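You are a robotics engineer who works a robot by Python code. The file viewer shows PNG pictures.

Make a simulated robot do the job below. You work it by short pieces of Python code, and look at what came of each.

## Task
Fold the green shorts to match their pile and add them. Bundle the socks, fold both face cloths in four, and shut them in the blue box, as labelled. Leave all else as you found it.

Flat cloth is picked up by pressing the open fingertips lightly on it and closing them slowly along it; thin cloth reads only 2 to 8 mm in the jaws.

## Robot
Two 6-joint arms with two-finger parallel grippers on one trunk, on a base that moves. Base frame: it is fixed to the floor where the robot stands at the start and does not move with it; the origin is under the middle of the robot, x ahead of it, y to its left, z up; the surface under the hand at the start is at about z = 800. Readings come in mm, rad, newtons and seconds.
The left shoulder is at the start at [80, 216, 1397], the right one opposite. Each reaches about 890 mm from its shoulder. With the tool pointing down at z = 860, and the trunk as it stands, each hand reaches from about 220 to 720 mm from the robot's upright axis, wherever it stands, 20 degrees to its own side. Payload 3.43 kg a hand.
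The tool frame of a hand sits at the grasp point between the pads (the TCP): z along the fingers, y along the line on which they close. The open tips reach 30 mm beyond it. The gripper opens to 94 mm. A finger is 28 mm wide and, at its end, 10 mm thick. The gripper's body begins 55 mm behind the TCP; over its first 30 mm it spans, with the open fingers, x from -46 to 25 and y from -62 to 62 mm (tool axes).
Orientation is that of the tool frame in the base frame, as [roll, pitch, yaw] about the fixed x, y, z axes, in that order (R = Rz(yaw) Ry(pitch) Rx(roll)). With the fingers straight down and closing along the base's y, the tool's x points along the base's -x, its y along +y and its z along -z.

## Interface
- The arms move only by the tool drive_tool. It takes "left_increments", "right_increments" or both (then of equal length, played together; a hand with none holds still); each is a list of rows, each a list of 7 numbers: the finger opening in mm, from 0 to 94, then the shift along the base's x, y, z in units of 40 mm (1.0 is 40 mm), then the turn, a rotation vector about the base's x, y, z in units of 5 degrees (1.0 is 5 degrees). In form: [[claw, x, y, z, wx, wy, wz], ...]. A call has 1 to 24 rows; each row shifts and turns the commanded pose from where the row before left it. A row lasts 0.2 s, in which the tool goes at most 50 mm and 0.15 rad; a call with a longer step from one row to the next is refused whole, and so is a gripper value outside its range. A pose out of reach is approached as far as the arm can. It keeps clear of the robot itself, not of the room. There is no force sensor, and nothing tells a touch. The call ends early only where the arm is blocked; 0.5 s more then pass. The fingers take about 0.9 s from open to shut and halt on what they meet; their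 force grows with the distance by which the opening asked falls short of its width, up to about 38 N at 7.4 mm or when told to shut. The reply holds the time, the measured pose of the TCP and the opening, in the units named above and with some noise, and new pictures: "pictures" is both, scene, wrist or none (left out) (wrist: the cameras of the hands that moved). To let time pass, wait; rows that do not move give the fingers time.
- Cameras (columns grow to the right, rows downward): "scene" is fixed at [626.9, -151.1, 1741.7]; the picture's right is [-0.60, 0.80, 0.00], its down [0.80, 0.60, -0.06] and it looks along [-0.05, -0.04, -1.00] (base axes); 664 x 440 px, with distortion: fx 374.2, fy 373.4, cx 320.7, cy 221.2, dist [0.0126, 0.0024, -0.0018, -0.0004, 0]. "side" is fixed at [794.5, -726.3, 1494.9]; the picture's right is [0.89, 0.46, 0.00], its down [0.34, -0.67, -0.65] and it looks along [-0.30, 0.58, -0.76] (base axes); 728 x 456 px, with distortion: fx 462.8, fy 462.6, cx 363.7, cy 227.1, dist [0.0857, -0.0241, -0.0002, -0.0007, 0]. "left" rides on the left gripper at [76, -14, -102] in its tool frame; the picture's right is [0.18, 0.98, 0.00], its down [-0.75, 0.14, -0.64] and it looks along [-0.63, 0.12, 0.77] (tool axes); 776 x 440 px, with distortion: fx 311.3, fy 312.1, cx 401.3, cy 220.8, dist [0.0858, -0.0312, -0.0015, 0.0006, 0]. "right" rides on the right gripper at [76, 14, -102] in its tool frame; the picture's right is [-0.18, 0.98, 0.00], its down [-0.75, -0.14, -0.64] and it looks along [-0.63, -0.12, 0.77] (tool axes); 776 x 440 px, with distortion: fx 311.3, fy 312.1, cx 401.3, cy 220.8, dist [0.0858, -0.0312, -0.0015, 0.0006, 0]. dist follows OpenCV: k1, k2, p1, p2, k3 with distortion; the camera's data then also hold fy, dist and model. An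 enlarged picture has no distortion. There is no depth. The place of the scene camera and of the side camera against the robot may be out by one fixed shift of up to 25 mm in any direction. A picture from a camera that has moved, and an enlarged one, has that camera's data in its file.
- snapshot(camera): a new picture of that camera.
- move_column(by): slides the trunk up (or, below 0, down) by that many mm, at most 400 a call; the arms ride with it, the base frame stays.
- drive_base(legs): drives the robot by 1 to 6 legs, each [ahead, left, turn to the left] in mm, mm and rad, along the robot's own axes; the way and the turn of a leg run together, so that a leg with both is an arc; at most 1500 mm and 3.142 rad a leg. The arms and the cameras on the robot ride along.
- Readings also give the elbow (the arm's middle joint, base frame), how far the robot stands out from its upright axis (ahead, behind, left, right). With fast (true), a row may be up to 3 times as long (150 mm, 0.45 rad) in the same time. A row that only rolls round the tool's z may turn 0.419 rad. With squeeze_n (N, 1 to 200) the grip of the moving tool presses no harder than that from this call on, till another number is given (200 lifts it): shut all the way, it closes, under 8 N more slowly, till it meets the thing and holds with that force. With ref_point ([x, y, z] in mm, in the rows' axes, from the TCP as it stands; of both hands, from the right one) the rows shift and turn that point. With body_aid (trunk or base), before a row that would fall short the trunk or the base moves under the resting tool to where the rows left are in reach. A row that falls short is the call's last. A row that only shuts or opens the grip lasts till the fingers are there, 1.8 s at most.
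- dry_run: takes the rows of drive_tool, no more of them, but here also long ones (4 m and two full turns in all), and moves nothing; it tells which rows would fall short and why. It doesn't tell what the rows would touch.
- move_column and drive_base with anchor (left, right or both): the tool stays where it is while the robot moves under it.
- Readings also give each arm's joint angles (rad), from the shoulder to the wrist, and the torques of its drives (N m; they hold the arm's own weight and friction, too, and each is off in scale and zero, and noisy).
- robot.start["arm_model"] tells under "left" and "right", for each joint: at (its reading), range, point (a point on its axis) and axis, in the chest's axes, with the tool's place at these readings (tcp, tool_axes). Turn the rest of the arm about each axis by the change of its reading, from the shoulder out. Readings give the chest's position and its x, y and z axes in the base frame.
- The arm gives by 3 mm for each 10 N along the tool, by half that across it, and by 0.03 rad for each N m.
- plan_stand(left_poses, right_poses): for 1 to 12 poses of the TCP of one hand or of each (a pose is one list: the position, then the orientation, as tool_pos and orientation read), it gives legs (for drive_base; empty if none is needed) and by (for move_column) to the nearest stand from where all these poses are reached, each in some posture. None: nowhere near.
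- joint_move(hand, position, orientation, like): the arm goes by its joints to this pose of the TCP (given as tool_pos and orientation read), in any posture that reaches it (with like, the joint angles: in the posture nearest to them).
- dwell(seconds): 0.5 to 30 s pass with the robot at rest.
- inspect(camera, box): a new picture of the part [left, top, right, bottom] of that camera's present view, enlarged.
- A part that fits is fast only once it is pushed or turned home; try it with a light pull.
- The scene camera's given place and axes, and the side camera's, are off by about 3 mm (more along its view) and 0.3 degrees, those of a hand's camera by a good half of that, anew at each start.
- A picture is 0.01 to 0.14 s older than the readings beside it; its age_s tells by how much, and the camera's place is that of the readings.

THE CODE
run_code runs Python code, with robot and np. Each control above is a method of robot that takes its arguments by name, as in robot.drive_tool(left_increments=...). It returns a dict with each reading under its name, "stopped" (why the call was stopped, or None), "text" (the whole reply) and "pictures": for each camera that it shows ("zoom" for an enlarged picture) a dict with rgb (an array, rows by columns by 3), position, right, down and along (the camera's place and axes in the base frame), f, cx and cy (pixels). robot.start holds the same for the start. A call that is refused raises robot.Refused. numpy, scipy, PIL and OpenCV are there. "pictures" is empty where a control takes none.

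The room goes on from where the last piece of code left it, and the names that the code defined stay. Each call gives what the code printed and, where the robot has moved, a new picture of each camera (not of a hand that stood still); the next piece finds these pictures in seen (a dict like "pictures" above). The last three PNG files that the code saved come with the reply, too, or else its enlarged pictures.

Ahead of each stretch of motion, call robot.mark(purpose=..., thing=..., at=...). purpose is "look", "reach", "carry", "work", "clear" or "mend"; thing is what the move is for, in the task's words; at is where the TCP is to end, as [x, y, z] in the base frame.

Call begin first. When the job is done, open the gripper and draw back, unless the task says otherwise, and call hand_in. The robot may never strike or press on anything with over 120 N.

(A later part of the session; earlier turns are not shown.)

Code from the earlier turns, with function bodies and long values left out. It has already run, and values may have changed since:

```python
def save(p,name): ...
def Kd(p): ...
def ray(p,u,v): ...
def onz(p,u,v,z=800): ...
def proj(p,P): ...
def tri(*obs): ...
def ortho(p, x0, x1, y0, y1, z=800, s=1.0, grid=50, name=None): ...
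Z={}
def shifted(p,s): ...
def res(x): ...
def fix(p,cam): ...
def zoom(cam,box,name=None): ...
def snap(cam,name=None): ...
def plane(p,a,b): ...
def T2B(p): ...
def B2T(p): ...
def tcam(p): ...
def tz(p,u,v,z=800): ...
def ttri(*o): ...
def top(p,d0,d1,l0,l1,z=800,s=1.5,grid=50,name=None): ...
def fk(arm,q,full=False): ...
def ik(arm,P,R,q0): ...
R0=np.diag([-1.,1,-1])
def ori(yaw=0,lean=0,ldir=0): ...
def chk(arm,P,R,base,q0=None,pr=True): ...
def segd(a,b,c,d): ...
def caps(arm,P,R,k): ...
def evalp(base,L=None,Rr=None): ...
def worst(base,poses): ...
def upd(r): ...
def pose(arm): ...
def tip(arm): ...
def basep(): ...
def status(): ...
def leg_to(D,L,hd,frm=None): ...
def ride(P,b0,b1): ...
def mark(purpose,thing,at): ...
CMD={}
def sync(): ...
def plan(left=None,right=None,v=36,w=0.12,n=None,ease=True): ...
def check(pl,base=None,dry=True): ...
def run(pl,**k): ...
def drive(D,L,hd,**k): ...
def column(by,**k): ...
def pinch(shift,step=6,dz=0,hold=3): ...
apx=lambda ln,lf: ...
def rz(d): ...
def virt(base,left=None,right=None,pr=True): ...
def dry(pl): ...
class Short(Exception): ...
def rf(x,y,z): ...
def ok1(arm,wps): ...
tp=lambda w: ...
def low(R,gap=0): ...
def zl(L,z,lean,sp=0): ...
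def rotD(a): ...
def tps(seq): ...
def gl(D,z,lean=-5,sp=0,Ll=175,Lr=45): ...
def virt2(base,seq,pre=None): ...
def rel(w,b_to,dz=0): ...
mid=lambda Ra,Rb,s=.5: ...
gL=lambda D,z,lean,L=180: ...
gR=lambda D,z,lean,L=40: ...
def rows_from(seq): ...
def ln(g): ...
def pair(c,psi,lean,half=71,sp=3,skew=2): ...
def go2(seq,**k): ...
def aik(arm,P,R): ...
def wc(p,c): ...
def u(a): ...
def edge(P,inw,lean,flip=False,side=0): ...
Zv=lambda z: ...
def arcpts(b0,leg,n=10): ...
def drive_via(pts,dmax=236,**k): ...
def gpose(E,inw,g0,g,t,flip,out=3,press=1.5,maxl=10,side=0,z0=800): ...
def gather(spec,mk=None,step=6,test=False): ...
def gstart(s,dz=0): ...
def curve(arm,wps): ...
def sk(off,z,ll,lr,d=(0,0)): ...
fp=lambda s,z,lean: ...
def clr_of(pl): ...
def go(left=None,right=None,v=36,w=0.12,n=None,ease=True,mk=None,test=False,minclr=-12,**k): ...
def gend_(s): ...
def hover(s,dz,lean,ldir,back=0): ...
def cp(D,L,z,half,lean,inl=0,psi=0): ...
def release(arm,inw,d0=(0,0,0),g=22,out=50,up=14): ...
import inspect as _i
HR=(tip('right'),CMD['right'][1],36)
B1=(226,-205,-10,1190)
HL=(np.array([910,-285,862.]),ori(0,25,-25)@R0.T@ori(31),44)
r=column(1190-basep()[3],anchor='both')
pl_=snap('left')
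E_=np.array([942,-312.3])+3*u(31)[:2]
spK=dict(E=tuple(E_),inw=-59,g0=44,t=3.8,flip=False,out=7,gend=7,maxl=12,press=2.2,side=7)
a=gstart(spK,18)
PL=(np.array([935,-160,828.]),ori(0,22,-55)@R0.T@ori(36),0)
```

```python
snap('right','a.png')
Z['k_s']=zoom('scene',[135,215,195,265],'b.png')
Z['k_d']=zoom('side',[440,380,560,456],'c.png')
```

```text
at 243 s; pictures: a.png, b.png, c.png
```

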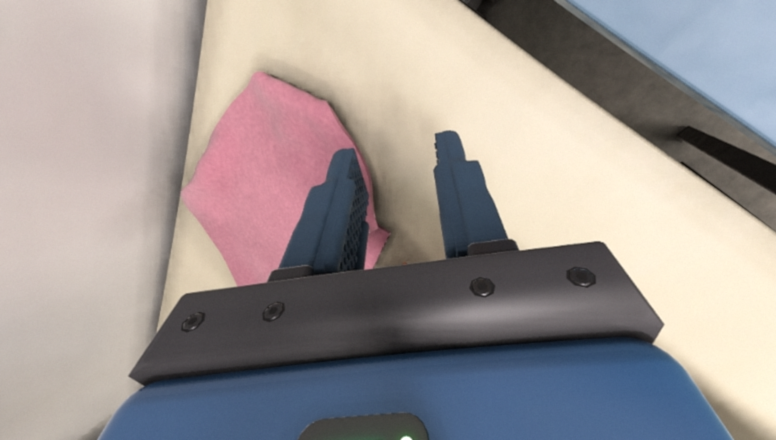

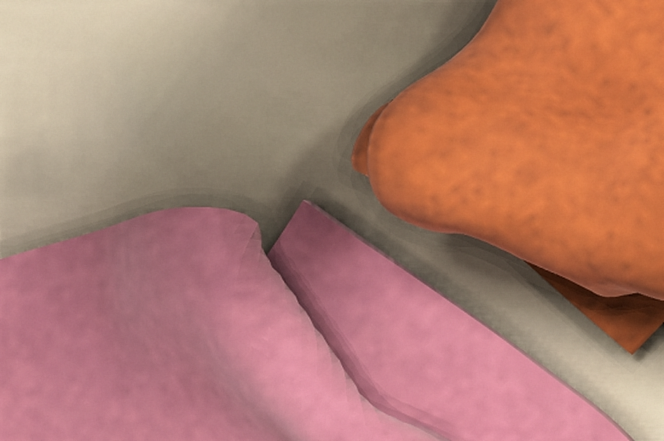

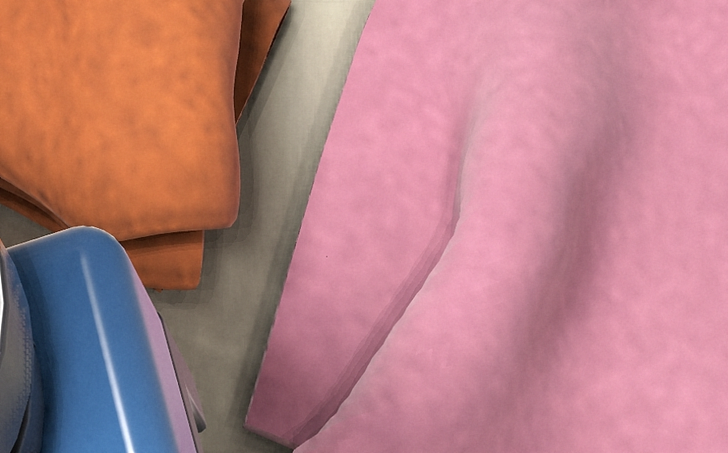

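```python
Z['k_r']=zoom('right',[340,170,430,270],'a.png')
print('corner',ttri((Z['k_s'],305,200),(Z['k_d'],246,425)))
print('sock low corner',ttri((Z['k_s'],355,165),(Z['k_d'],200,288)))
top(Z['k_s'],850,960,-450,-320,803,7,10,'b.png');
top(Z['k_d'],850,960,-450,-320,803,7,10,'c.png');
```

```text
corner (array([ 888.8, -406.2,  797.3]), [0.7, 0.7])
sock low corner (array([ 865.9, -394.1,  823.4]), [0.0, 0.0])
at 243 s; pictures: a.png, b.png, c.png
```

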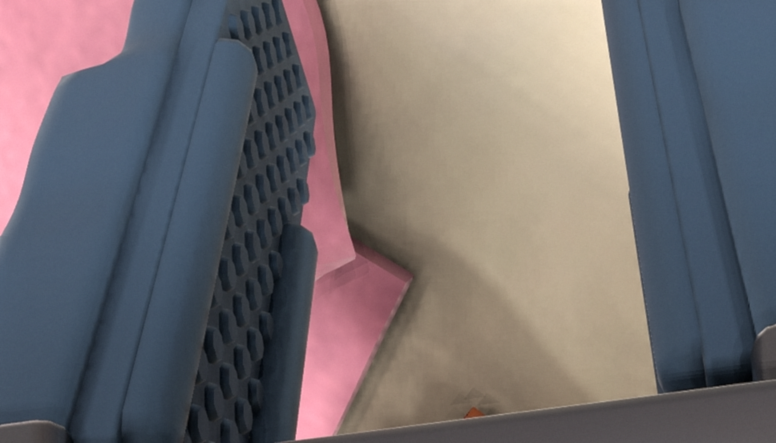

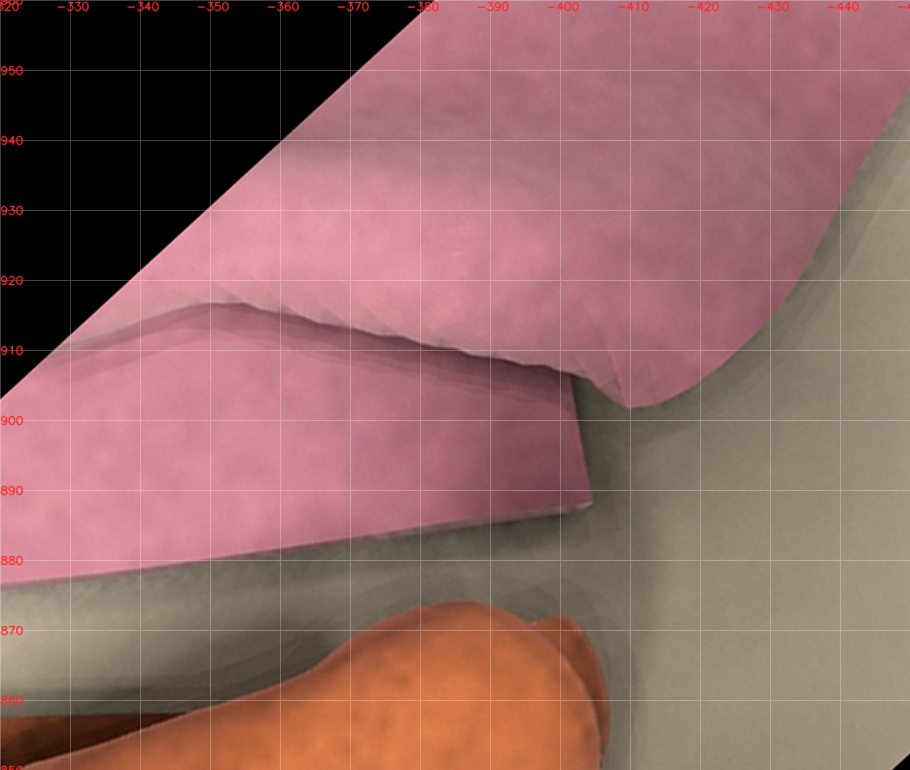

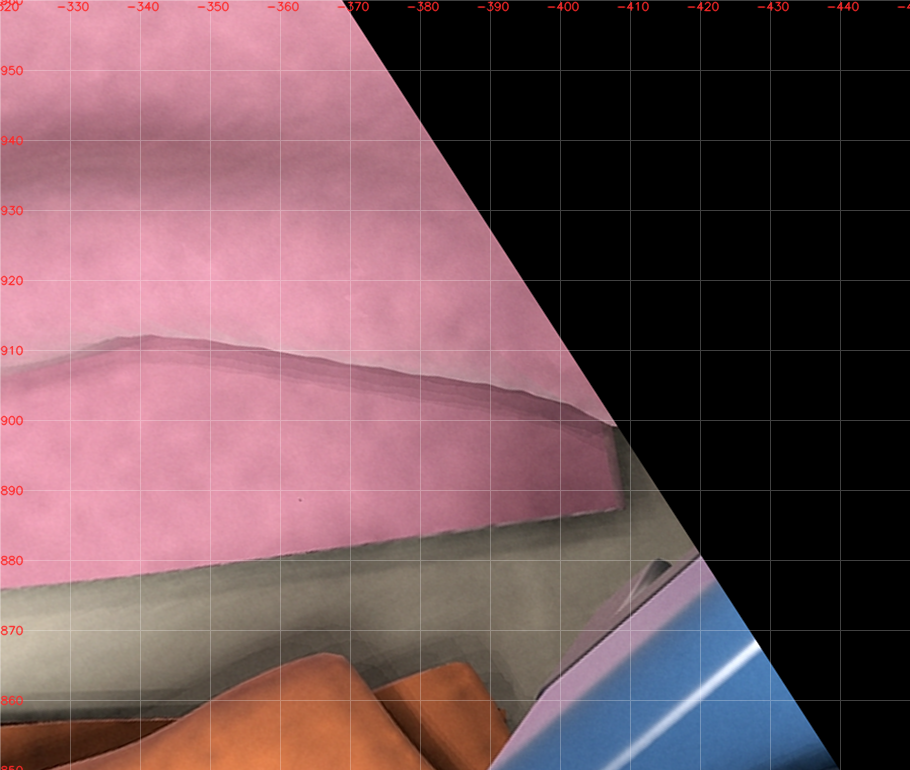

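```python
spR=dict(E=(883,-402),inw=90,g0=42,t=3.8,flip=True,out=6,gend=7,maxl=12,press=1.8)
h=gstart(spR,40)
go(right=[(np.array([886,-450,885.]),mid(CMD['right'][1],h[1],.6),42),h],w=.14,mk=('reach','pink face cloth, near right corner'))
status()
pr_=zoom('right',[290,40,520,230],'b.png');top(pr_,840,950,-450,-320,803,7,10,'a.png');
```

```text
right err [-0.4 -0.1 -0.7] 0.2 deg w 41.6
left tip [ 935.1 -160.1  827.6] dir [ 0.22 -0.3  -0.93] x [-0.81 -0.59  0.  ] w 4.0 q [ 0.02  0.66  1.4   0.28 -1.78  0.87] tq [16.16  8.54  0.31]
right tip [ 882.6 -387.   839.4] dir [-0.    0.07 -1.  ] x [-1. -0.  0.] w 41.6 q [-0.22  0.9   1.04  0.08 -1.94  0.07] tq [24.24  7.85 -0.04]
base [ 225.9 -205.5   -9.8 1191. ] clock 247.9
at 248 s; pictures: scene, right, side, b.png, a.png
```

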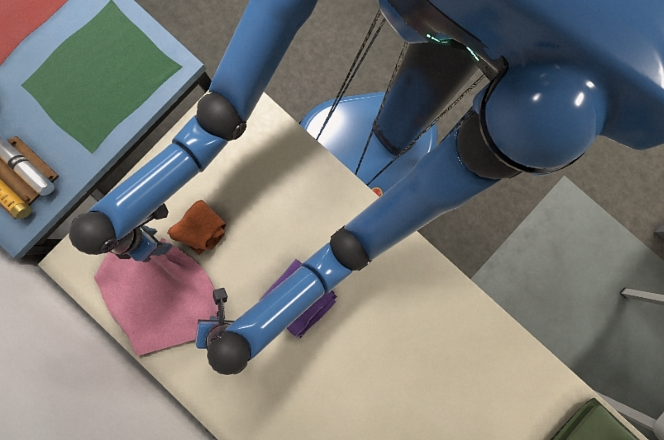

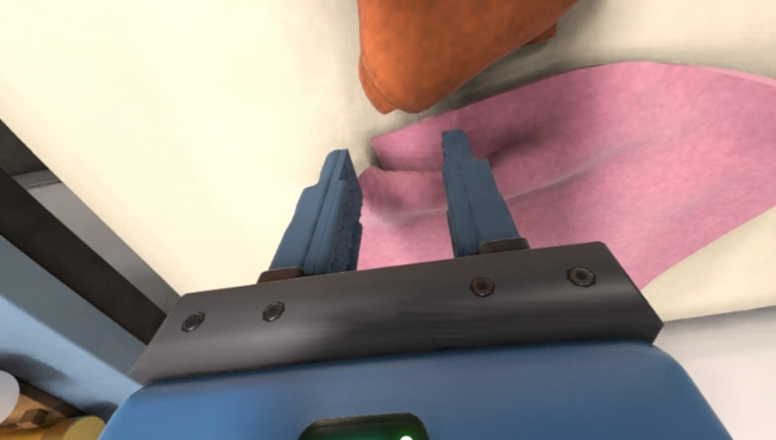

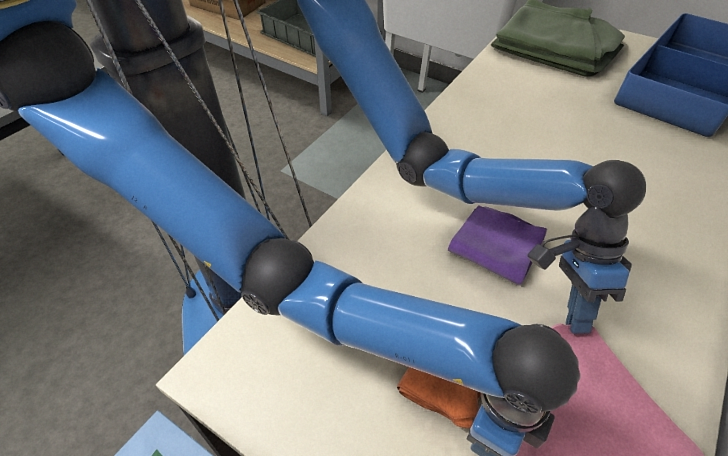

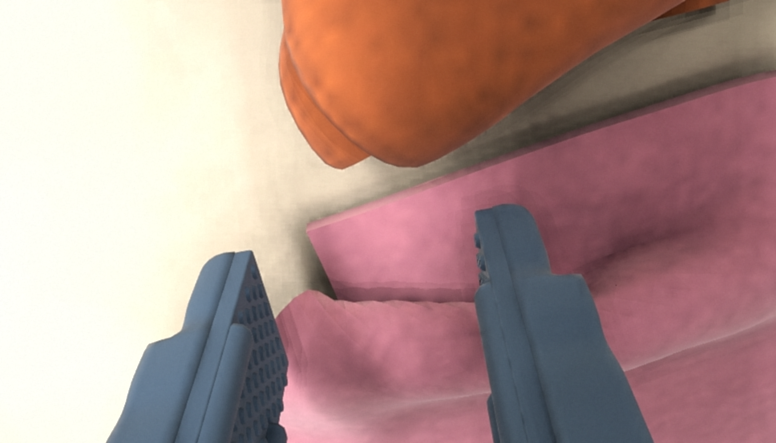

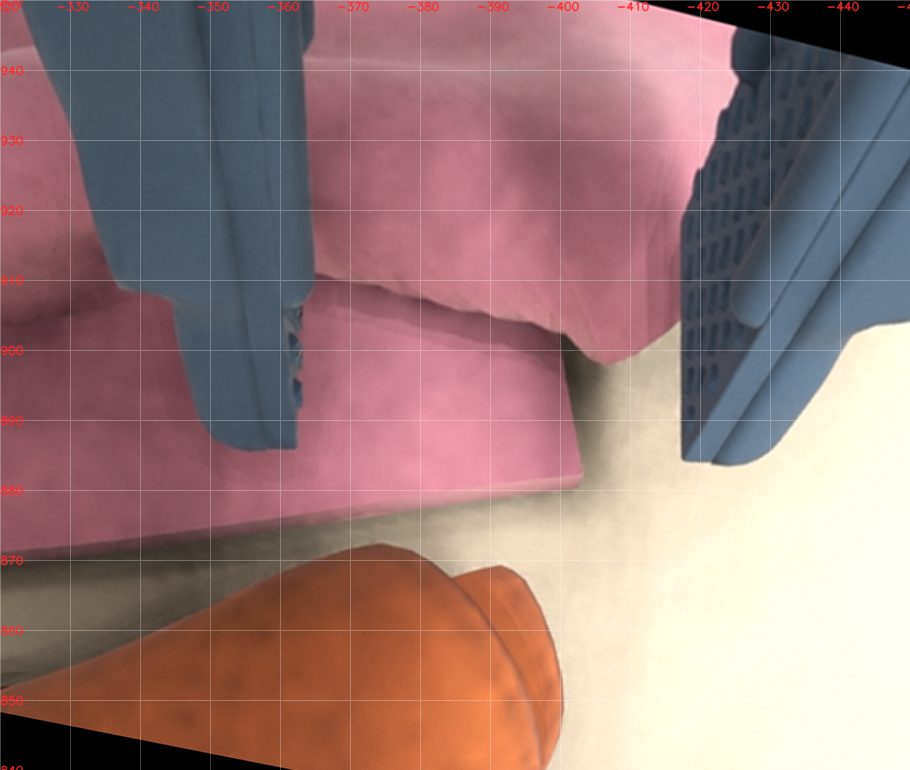

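```python
spR=dict(E=(879.5,-403),inw=86,g0=42,t=3.8,flip=True,out=6,gend=7,maxl=12,press=1.2)
go(right=[gstart(spR)],v=16,mk=('reach','pink face cloth, near right corner'))
gather({'right':spR},mk=('work','pinch the pink face cloth'))
status()
zoom('right',[290,40,520,230],'b.png');
```

```text
right err [-0.1 -0.5  1.9] 0.1 deg w 41.6
right err [ 0.2 -0.6  3.5] 0.5 deg w 4.0
left tip [ 934.7 -160.2  828. ] dir [ 0.22 -0.31 -0.93] x [-0.81 -0.59  0.  ] w 4.0 q [ 0.02  0.66  1.4   0.28 -1.78  0.87] tq [16.35  8.63  0.3 ]
right tip [ 882.1 -371.2  804.1] dir [ 0.02  0.21 -0.98] x [-1.    0.06 -0.01] w 4.0 q [-0.19  0.84  1.02  0.21 -1.83  0.14] tq [19.96  5.24 -0.41]
base [ 225.2 -205.5   -9.8 1191. ] clock 251.3
at 251 s; pictures: scene, right, side, b.png
```

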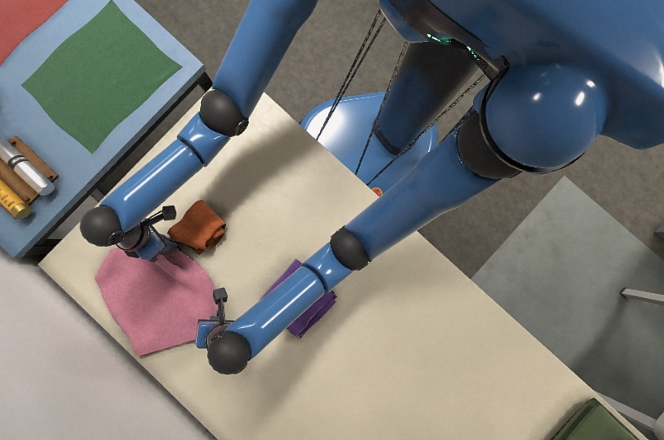

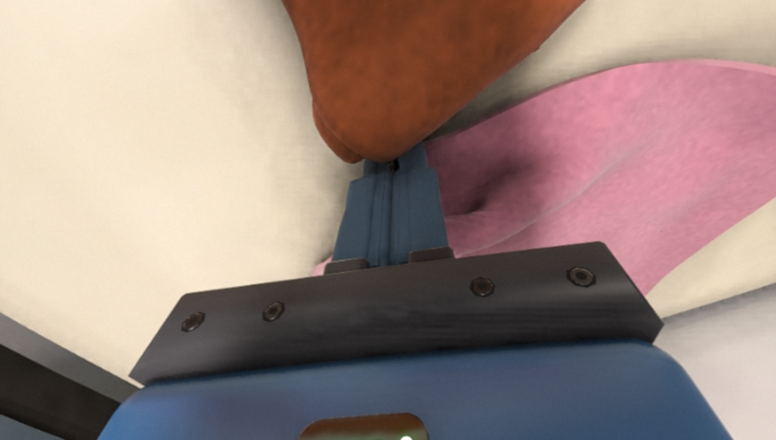

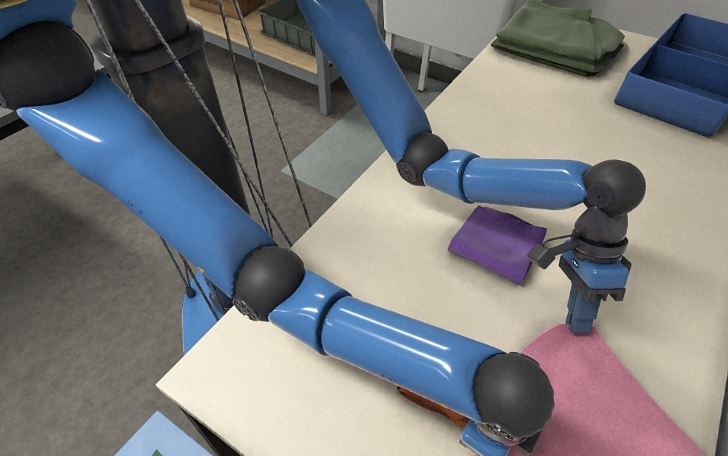

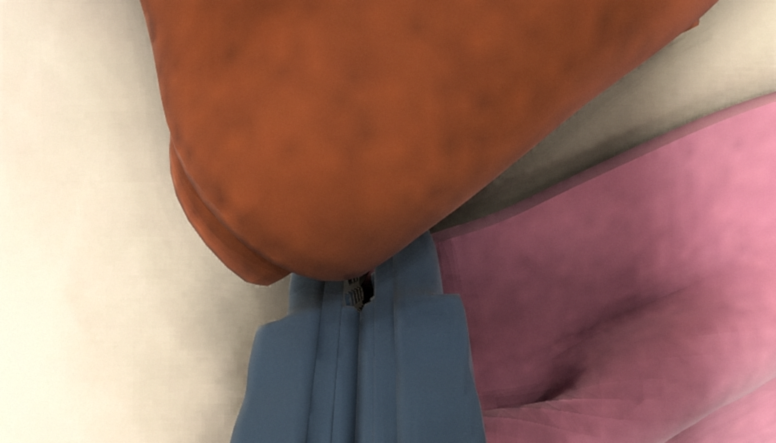

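```python
def pk(D,Lc,z,k,lean,inl,leanR,inlR,yawR,dD,dz,psi=0):
    Zr=rz(psi);c=np.array([D,Lc,z],float)
    RL=ori(0,lean,0)@R0.T@ori(0,inl,-90)@R0.T@ori(45)
    RR=ori(0,leanR,0)@R0.T@ori(0,inlR,90)@R0.T@ori(yawR)
    return ((c+Zr@np.array([0,114*k,0]),Zr@RL,0),(c+Zr@np.array([dD,-104*k,dz]),Zr@RR,0))
Bn=(226,-205,-10,1430)
hang=pk(860,-275,1110,.94,36,12,30,30,-30,0,15,psi=-10)
print(worst(Bn,tps([hang])),virt2(Bn,[hang]))
mark('carry','pink face cloth',pose('left')[0]+Zv(240))
r=column(240);print(r['stopped'])
go2([hang],v=24,mk=('carry','pink face cloth'))
status()
```

```text
(226, -205, -10, 1430) every row is in reach
(np.float64(60.72104187765599), {'lreach': 184, 'lq6': 63, 'laz': 172, 'lelb': 225, 'rreach': 209, 'rq6': 60, 'raz': 163, 'relb': 241, 'clr': 113}) True
None
left err [-0.2 -0.9  1.5] 0.4 deg w 4.0
right err [-0.4 -0.2  1. ] 0.5 deg w 2.4
left tip [ 878.4 -170.5 1111.5] dir [ 0.53 -0.31 -0.79] x [-0.77 -0.57 -0.29] w 4.0 q [-0.04  0.37  1.96  0.19 -1.69  0.85] tq [12.9   8.    0.68]
right tip [ 842.6 -371.4 1126. ] dir [ 0.51  0.42 -0.75] x [-0.79  0.58 -0.21] w 2.4 q [-0.09  0.46  1.83  0.48 -1.71  0.69] tq [18.65  7.21  0.65]
base [ 225.9 -205.6   -9.8 1429.5] clock 257.9
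at 258 s; pictures: scene, right, left, side
```

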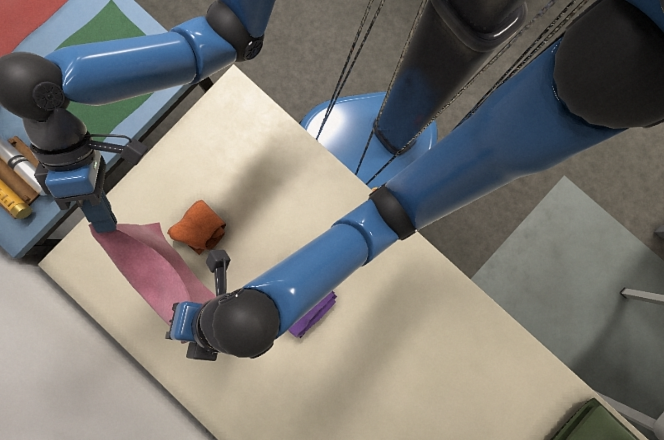

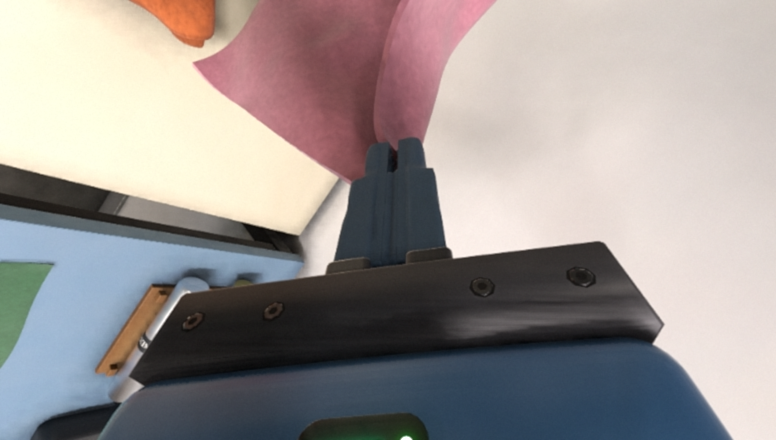

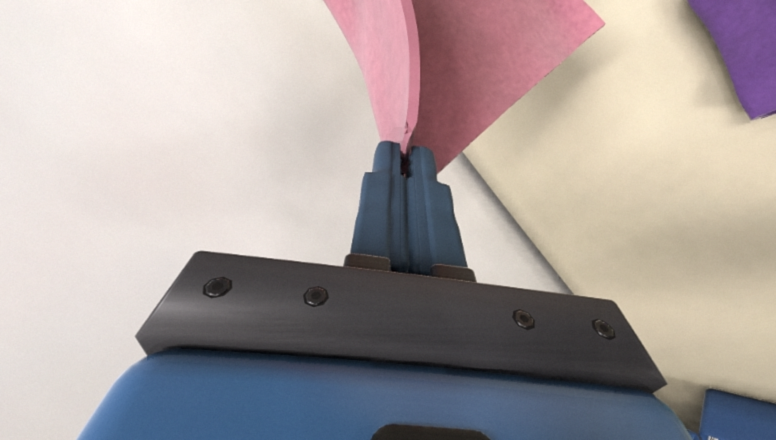

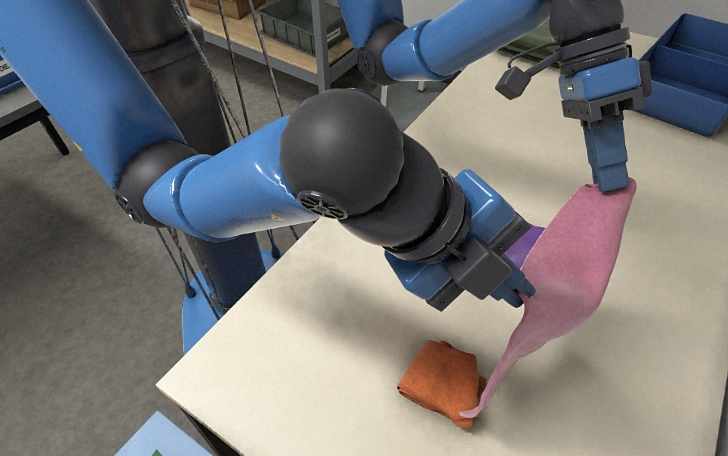

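```python
Z['a']=zoom('side',[450,240,610,430],'a.png')
Z['b']=zoom('right',[320,90,470,210],'b.png')
Z['c']=zoom('scene',[70,185,230,335],'c.png')
```

```text
at 260 s; pictures: a.png, b.png, c.png
```

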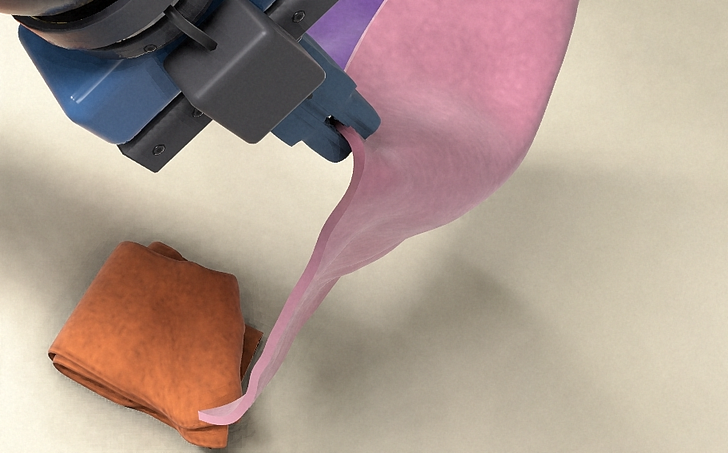

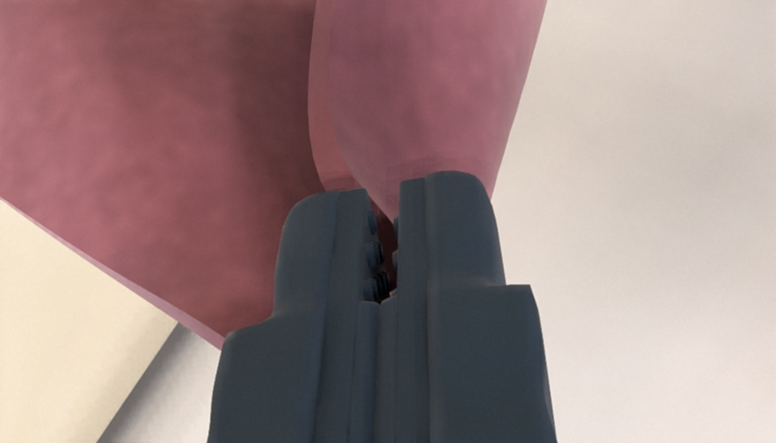

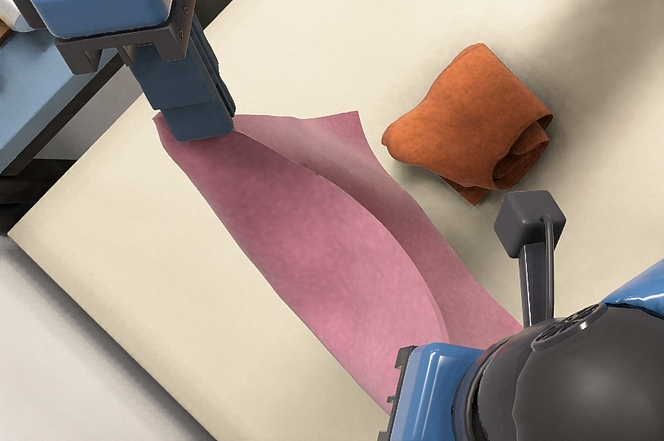

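```python
print('bottom right',ttri((Z['a'],199,413),(Z['c'],357,111)))
pl_=snap('left');pr_=snap('right','a.png')
print('bottom right',ttri((pr_,194,63),(Z['c'],357,111)))
print('top corner',ttri((Z['a'],335,123),(Z['c'],170,105)))
print(tz(pl_,604,24,840),tz(pl_,604,24,860))
r=upd(robot.snapshot(camera='side'));print(r['right_gripper_width'],r['left_gripper_width'],r['clock'])
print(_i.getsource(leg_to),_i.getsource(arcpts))
```

```text
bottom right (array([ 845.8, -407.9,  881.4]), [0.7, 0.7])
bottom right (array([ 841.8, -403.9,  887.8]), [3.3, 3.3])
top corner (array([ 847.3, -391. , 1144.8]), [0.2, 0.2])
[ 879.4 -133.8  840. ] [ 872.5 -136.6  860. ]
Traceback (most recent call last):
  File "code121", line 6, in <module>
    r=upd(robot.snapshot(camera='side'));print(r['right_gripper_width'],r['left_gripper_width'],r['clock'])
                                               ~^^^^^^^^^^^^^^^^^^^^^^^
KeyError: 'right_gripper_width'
at 260 s; pictures: a.png
```

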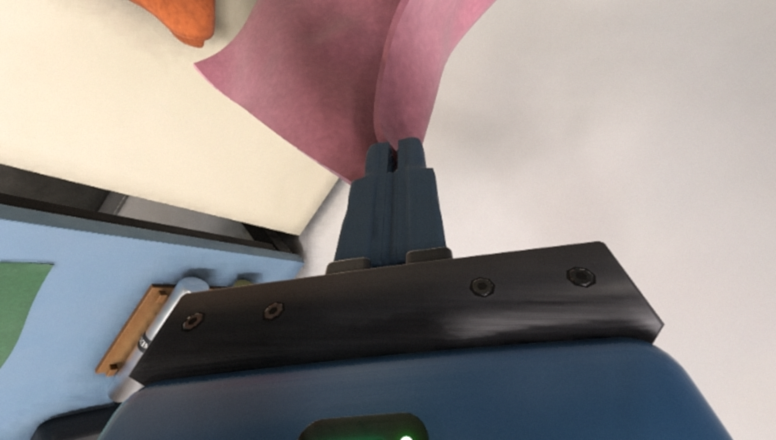

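```python
r=robot.dry_run(left_increments=[[0,0,0,0,0,0,0]]);print(list(r.keys()))
if 'chest position' not in r: r=robot.dwell(seconds=0.5)
upd(r)
def pk(D,Lc,z,k,lean,inl,leanR,inlR,yawR,dD,dz,psi=0):
    Zr=rz(psi);c=np.array([D,Lc,z],float)
    RL=ori(0,lean,0)@R0.T@ori(0,inl,-90)@R0.T@ori(45)
    RR=ori(0,leanR,0)@R0.T@ori(0,inlR,90)@R0.T@ori(yawR)
    return ((c+Zr@np.array([0,114*k,0]),Zr@RL,0),(c+Zr@np.array([dD,-121*k,dz]),Zr@RR,0))
Lc=205
ZL=[pk(715,Lc,1080,.90,42,12,40,24,-30,0,6),pk(695,Lc,1045,.92,34,12,33,24,-30,0,6),pk(740,Lc,1005,.93,27,12,26,24,-28,3,8),pk(800,Lc,955,.94,20,12,18,24,-24,5,10),pk(845,Lc,920,.95,14,12,12,24,-20,0,12),pk(800,Lc,905,.96,16,14,12,24,-15,-8,12),pk(756,Lc,862,.98,19,17,12,24,-10,-18,8),pk(729,Lc,815,1,22,19,12,24,-5,-24,0)]
for B in[(218,150,0,1430),(218,150,0,1390)]:
    print(B,worst(B,tps(ZL)));virt2(B,ZL)
status()
```

```text
['stopped', 'text', 'every row is in reach', 'pictures']
(218, 150, 0, 1430) (np.float64(60.883984676668774), {'lreach': 60, 'lq6': 68, 'laz': 174, 'lelb': 200, 'rreach': 80, 'rq6': 80, 'raz': 135, 'relb': 200, 'clr': 104})
(218, 150, 0, 1430) every row is in reach
(218, 150, 0, 1390) (np.float64(40.2227621265568), {'lreach': 40, 'lq6': 42, 'laz': 174, 'lelb': 169, 'rreach': 61, 'rq6': 56, 'raz': 135, 'relb': 156, 'clr': 104})
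(218, 150, 0, 1390) every row is in reach
left tip [ 878.5 -170.2 1111.6] dir [ 0.53 -0.31 -0.79] x [-0.77 -0.57 -0.29] w 4.0 q [-0.04  0.37  1.96  0.19 -1.69  0.85] tq [12.28  8.12  0.79]
right tip [ 842.5 -371.4 1126.1] dir [ 0.51  0.42 -0.75] x [-0.79  0.58 -0.21] w 2.4 q [-0.09  0.46  1.83  0.48 -1.71  0.69] tq [18.1   6.89  0.7 ]
base [ 225.9 -205.5   -9.8 1429.5] clock 260.1
at 260 s; pictures: scene, side
```

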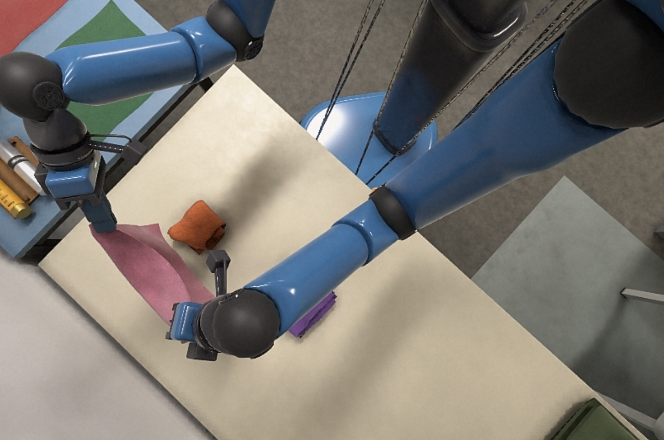

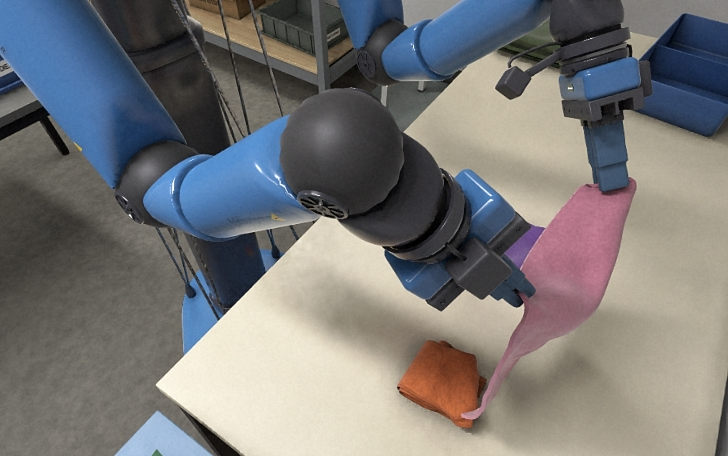

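```python
mark('carry','pink face cloth',ZL[0][0][0])
r=drive_via([(218,150,0)]);print(r['stopped'],basep())
go2([ZL[0]],v=28,mk=('carry','pink face cloth'))
status()
Z['a']=zoom('side',[440,0,728,260],'a.png')
```

```text
max D 230.0 min D 218.0
None [ 219.10101396  147.43610712   -0.26339169 1429.5       ]
left err [-0.2 -1.1  0.1] 0.3 deg w 4.0
right err [-0.2 -0.9  0.3] 0.2 deg w 2.4
left tip [ 714.8  306.4 1080.1] dir [ 0.65 -0.21 -0.73] x [-0.62 -0.69 -0.36] w 4.0 q [-0.02 -0.1   2.4   0.2  -1.57  0.8 ] tq [4.71 8.1  0.95]
right tip [ 714.8   95.2 1086.3] dir [ 0.59  0.41 -0.7 ] x [-0.8   0.45 -0.4 ] w 2.4 q [-0.25 -0.03  2.33  0.26 -1.54  0.7 ] tq [9.72 7.02 0.93]
base [ 218.7  146.4   -0.3 1429.5] clock 265.8
at 266 s; pictures: scene, right, left, side, a.png
```

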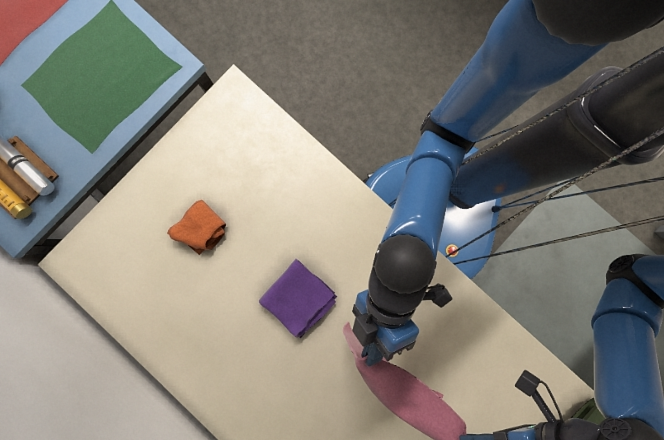

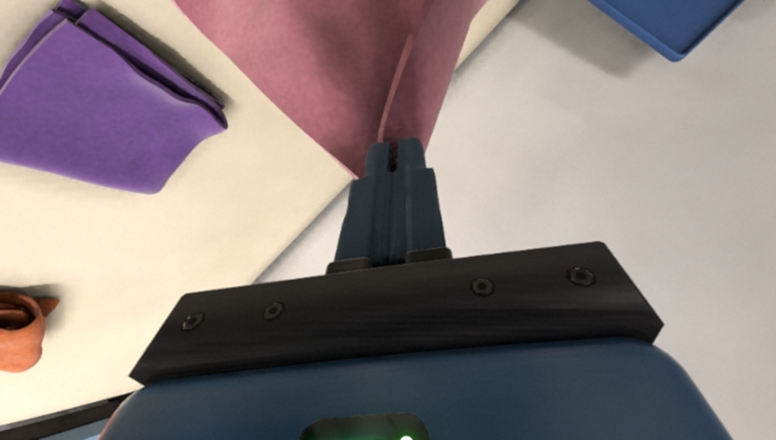

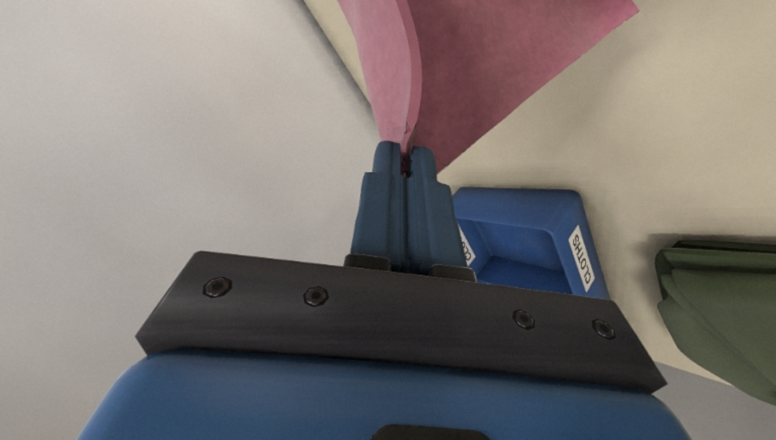

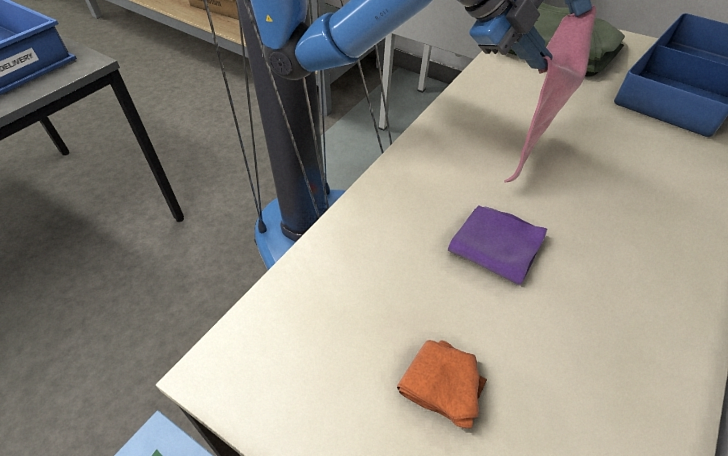

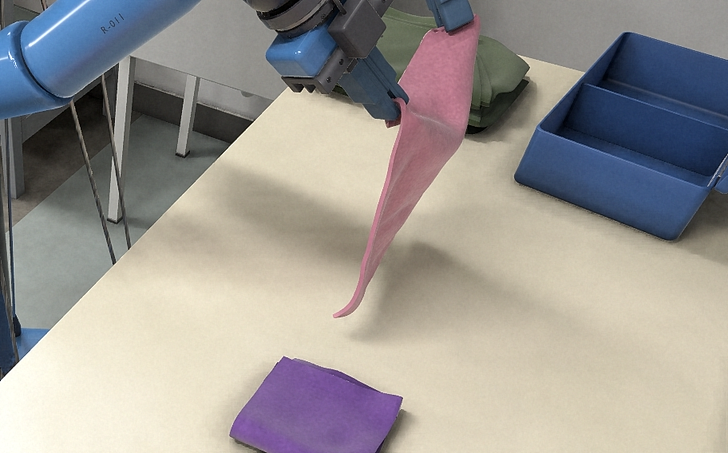

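```python
ZL[1]=pk(712,Lc,1045,.92,34,12,33,24,-30,0,6)
ZL[2]=pk(752,Lc,1005,.93,27,12,26,24,-28,3,8)
ZL[3]=pk(810,Lc,955,.94,20,12,18,24,-24,5,10)
ZL[4]=pk(855,Lc,920,.95,14,12,12,24,-20,0,12)
ZL[5]=pk(815,Lc,905,.96,16,14,12,24,-15,-8,12)
ZL[6]=pk(775,Lc,866,.98,19,17,12,24,-10,-18,8)
go2(ZL[1:7],v=26,mk=('work','fold the pink face cloth in half'))
status()
Z['a']=zoom('scene',[310,300,470,440],'a.png')
Z['b']=zoom('side',[470,60,660,230],'b.png')
top(Z['a'],660,920,30,380,804,2.8,20,'c.png');
```

```text
left err [ 0.7 -0.4 -0.2] 0.2 deg w 4.0
right err [ 0.4 -1.1 -0.4] 0.3 deg w 2.4
left tip [775.6 316.3 865.7] dir [ 0.31 -0.29 -0.91] x [-0.74 -0.68 -0.03] w 4.0 q [ 0.06  0.13  1.57  0.32 -1.4   0.67] tq [9.61 9.1  0.23]
right tip [757.2  85.3 873.5] dir [ 0.18  0.41 -0.9 ] x [-0.98  0.16 -0.13] w 2.4 q [-0.15  0.18  1.52  0.39 -1.45  0.27] tq [13.87  7.85  0.34]
base [ 219.4  146.4   -0.3 1429.5] clock 272.3
at 273 s; pictures: scene, right, left, side, a.png, b.png, c.png
```

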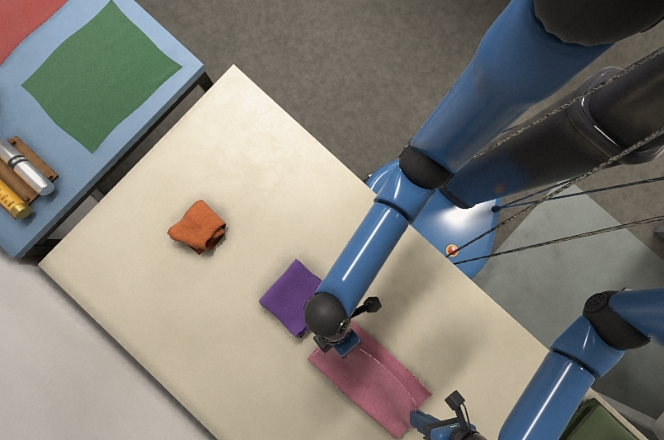

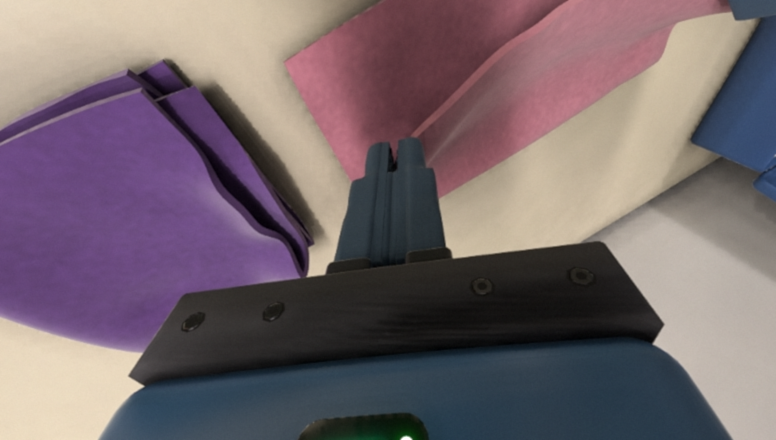

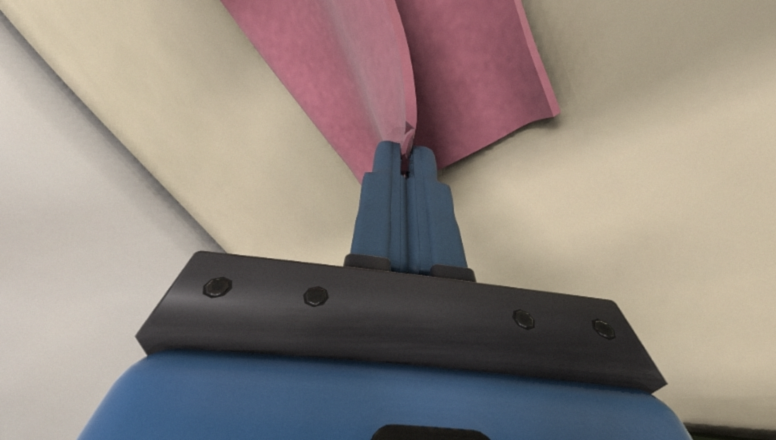

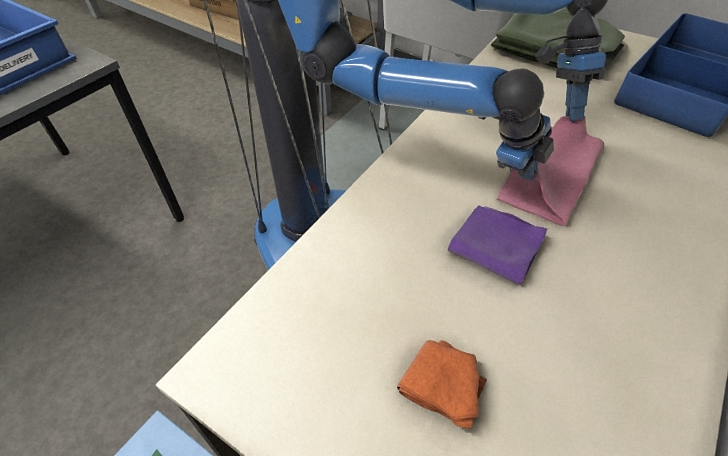

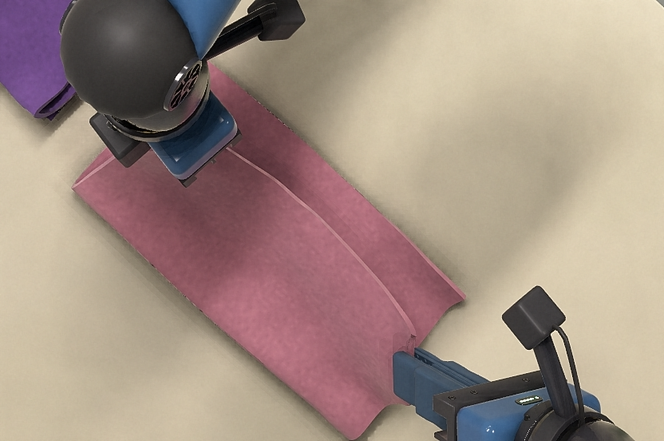

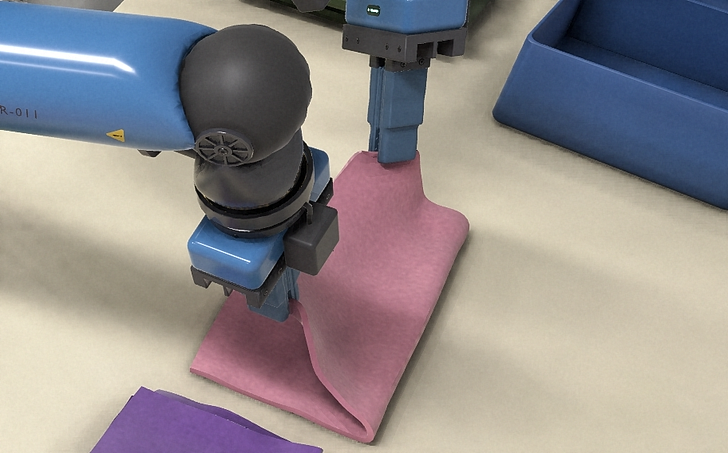

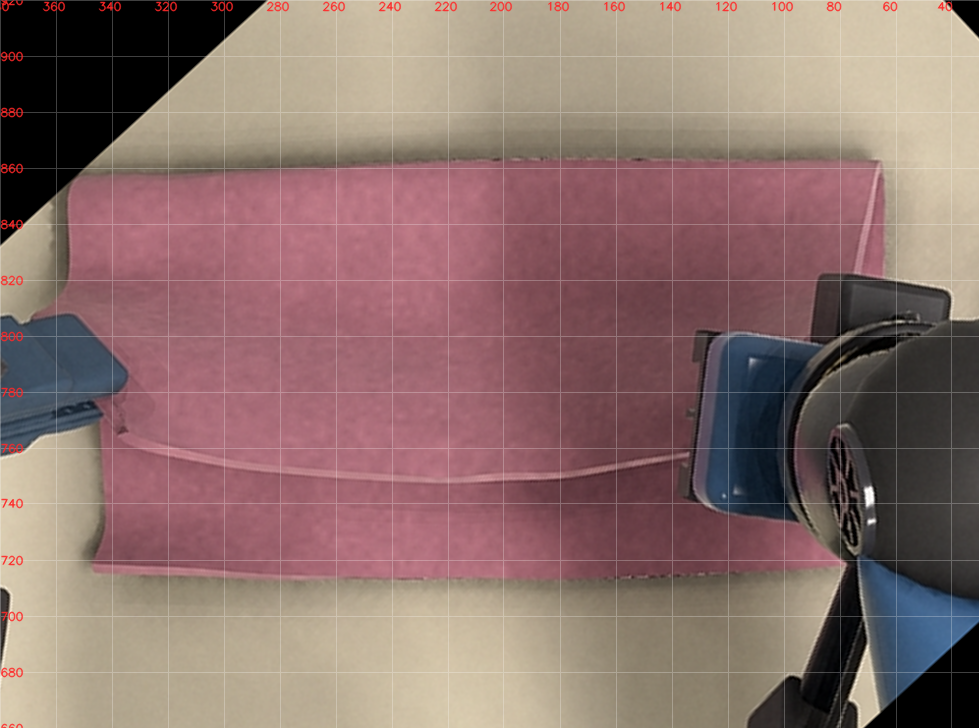

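```python
pl_=snap('left');pr_=snap('right')
cL=ttri((pl_,558,117),(Z['a'],465,299));print(cL,tz(pl_,558,117,806),tz(pr_,285,63,803))
```

```text
(array([714.7, 337.3, 824.5]), [1.4, 1.4]) [716.4 341.7 806. ] [717.6  62.9 803. ]
at 273 s; pictures: none, as the robot has not moved
```

```python
F=pk(738,203,816,1,22,19,12,24,-5,-24,-1)
go2([F],v=18,mk=('work','fold the pink face cloth in half'))
wl=release('left',-45,g=22,out=50,up=14)[1:]
wr=release('right',80,g=20,out=22,up=14)[1:]
go(left=wl,right=wr,v=20,mk=('clear','pink face cloth'))
status()
Z['a']=zoom('scene',[300,300,460,440],'a.png')
Z['b']=zoom('side',[470,70,660,240],'b.png')
top(Z['a'],660,920,30,380,806,2.8,20,'c.png');
```

```text
left err [ 0.1 -0.7 -0.6] 0.2 deg w 4.0
right err [-0.4 -1.1 -0.6] 0.2 deg w 2.4
left err [-0.5 -0.2 -0.7] 0.2 deg w 35.6
right err [-0.5 -1.5  0.1] 0.3 deg w 34.4
left tip [695.1 359.3 869.3] dir [ 0.35 -0.32 -0.88] x [-0.74 -0.67 -0.05] w 35.6 q [ 0.24 -0.1   1.82  0.41 -1.43  0.49] tq [6.   8.62 0.27]
right tip [708.   49.1 869.2] dir [ 0.19  0.41 -0.89] x [-0.98  0.08 -0.17] w 34.4 q [-0.07  0.03  1.7   0.41 -1.49  0.12] tq [12.32  7.34  0.18]
base [ 218.9  146.4   -0.3 1429.5] clock 276.4
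at 276 s; pictures: scene, right, left, side, a.png, b.png, c.png
```

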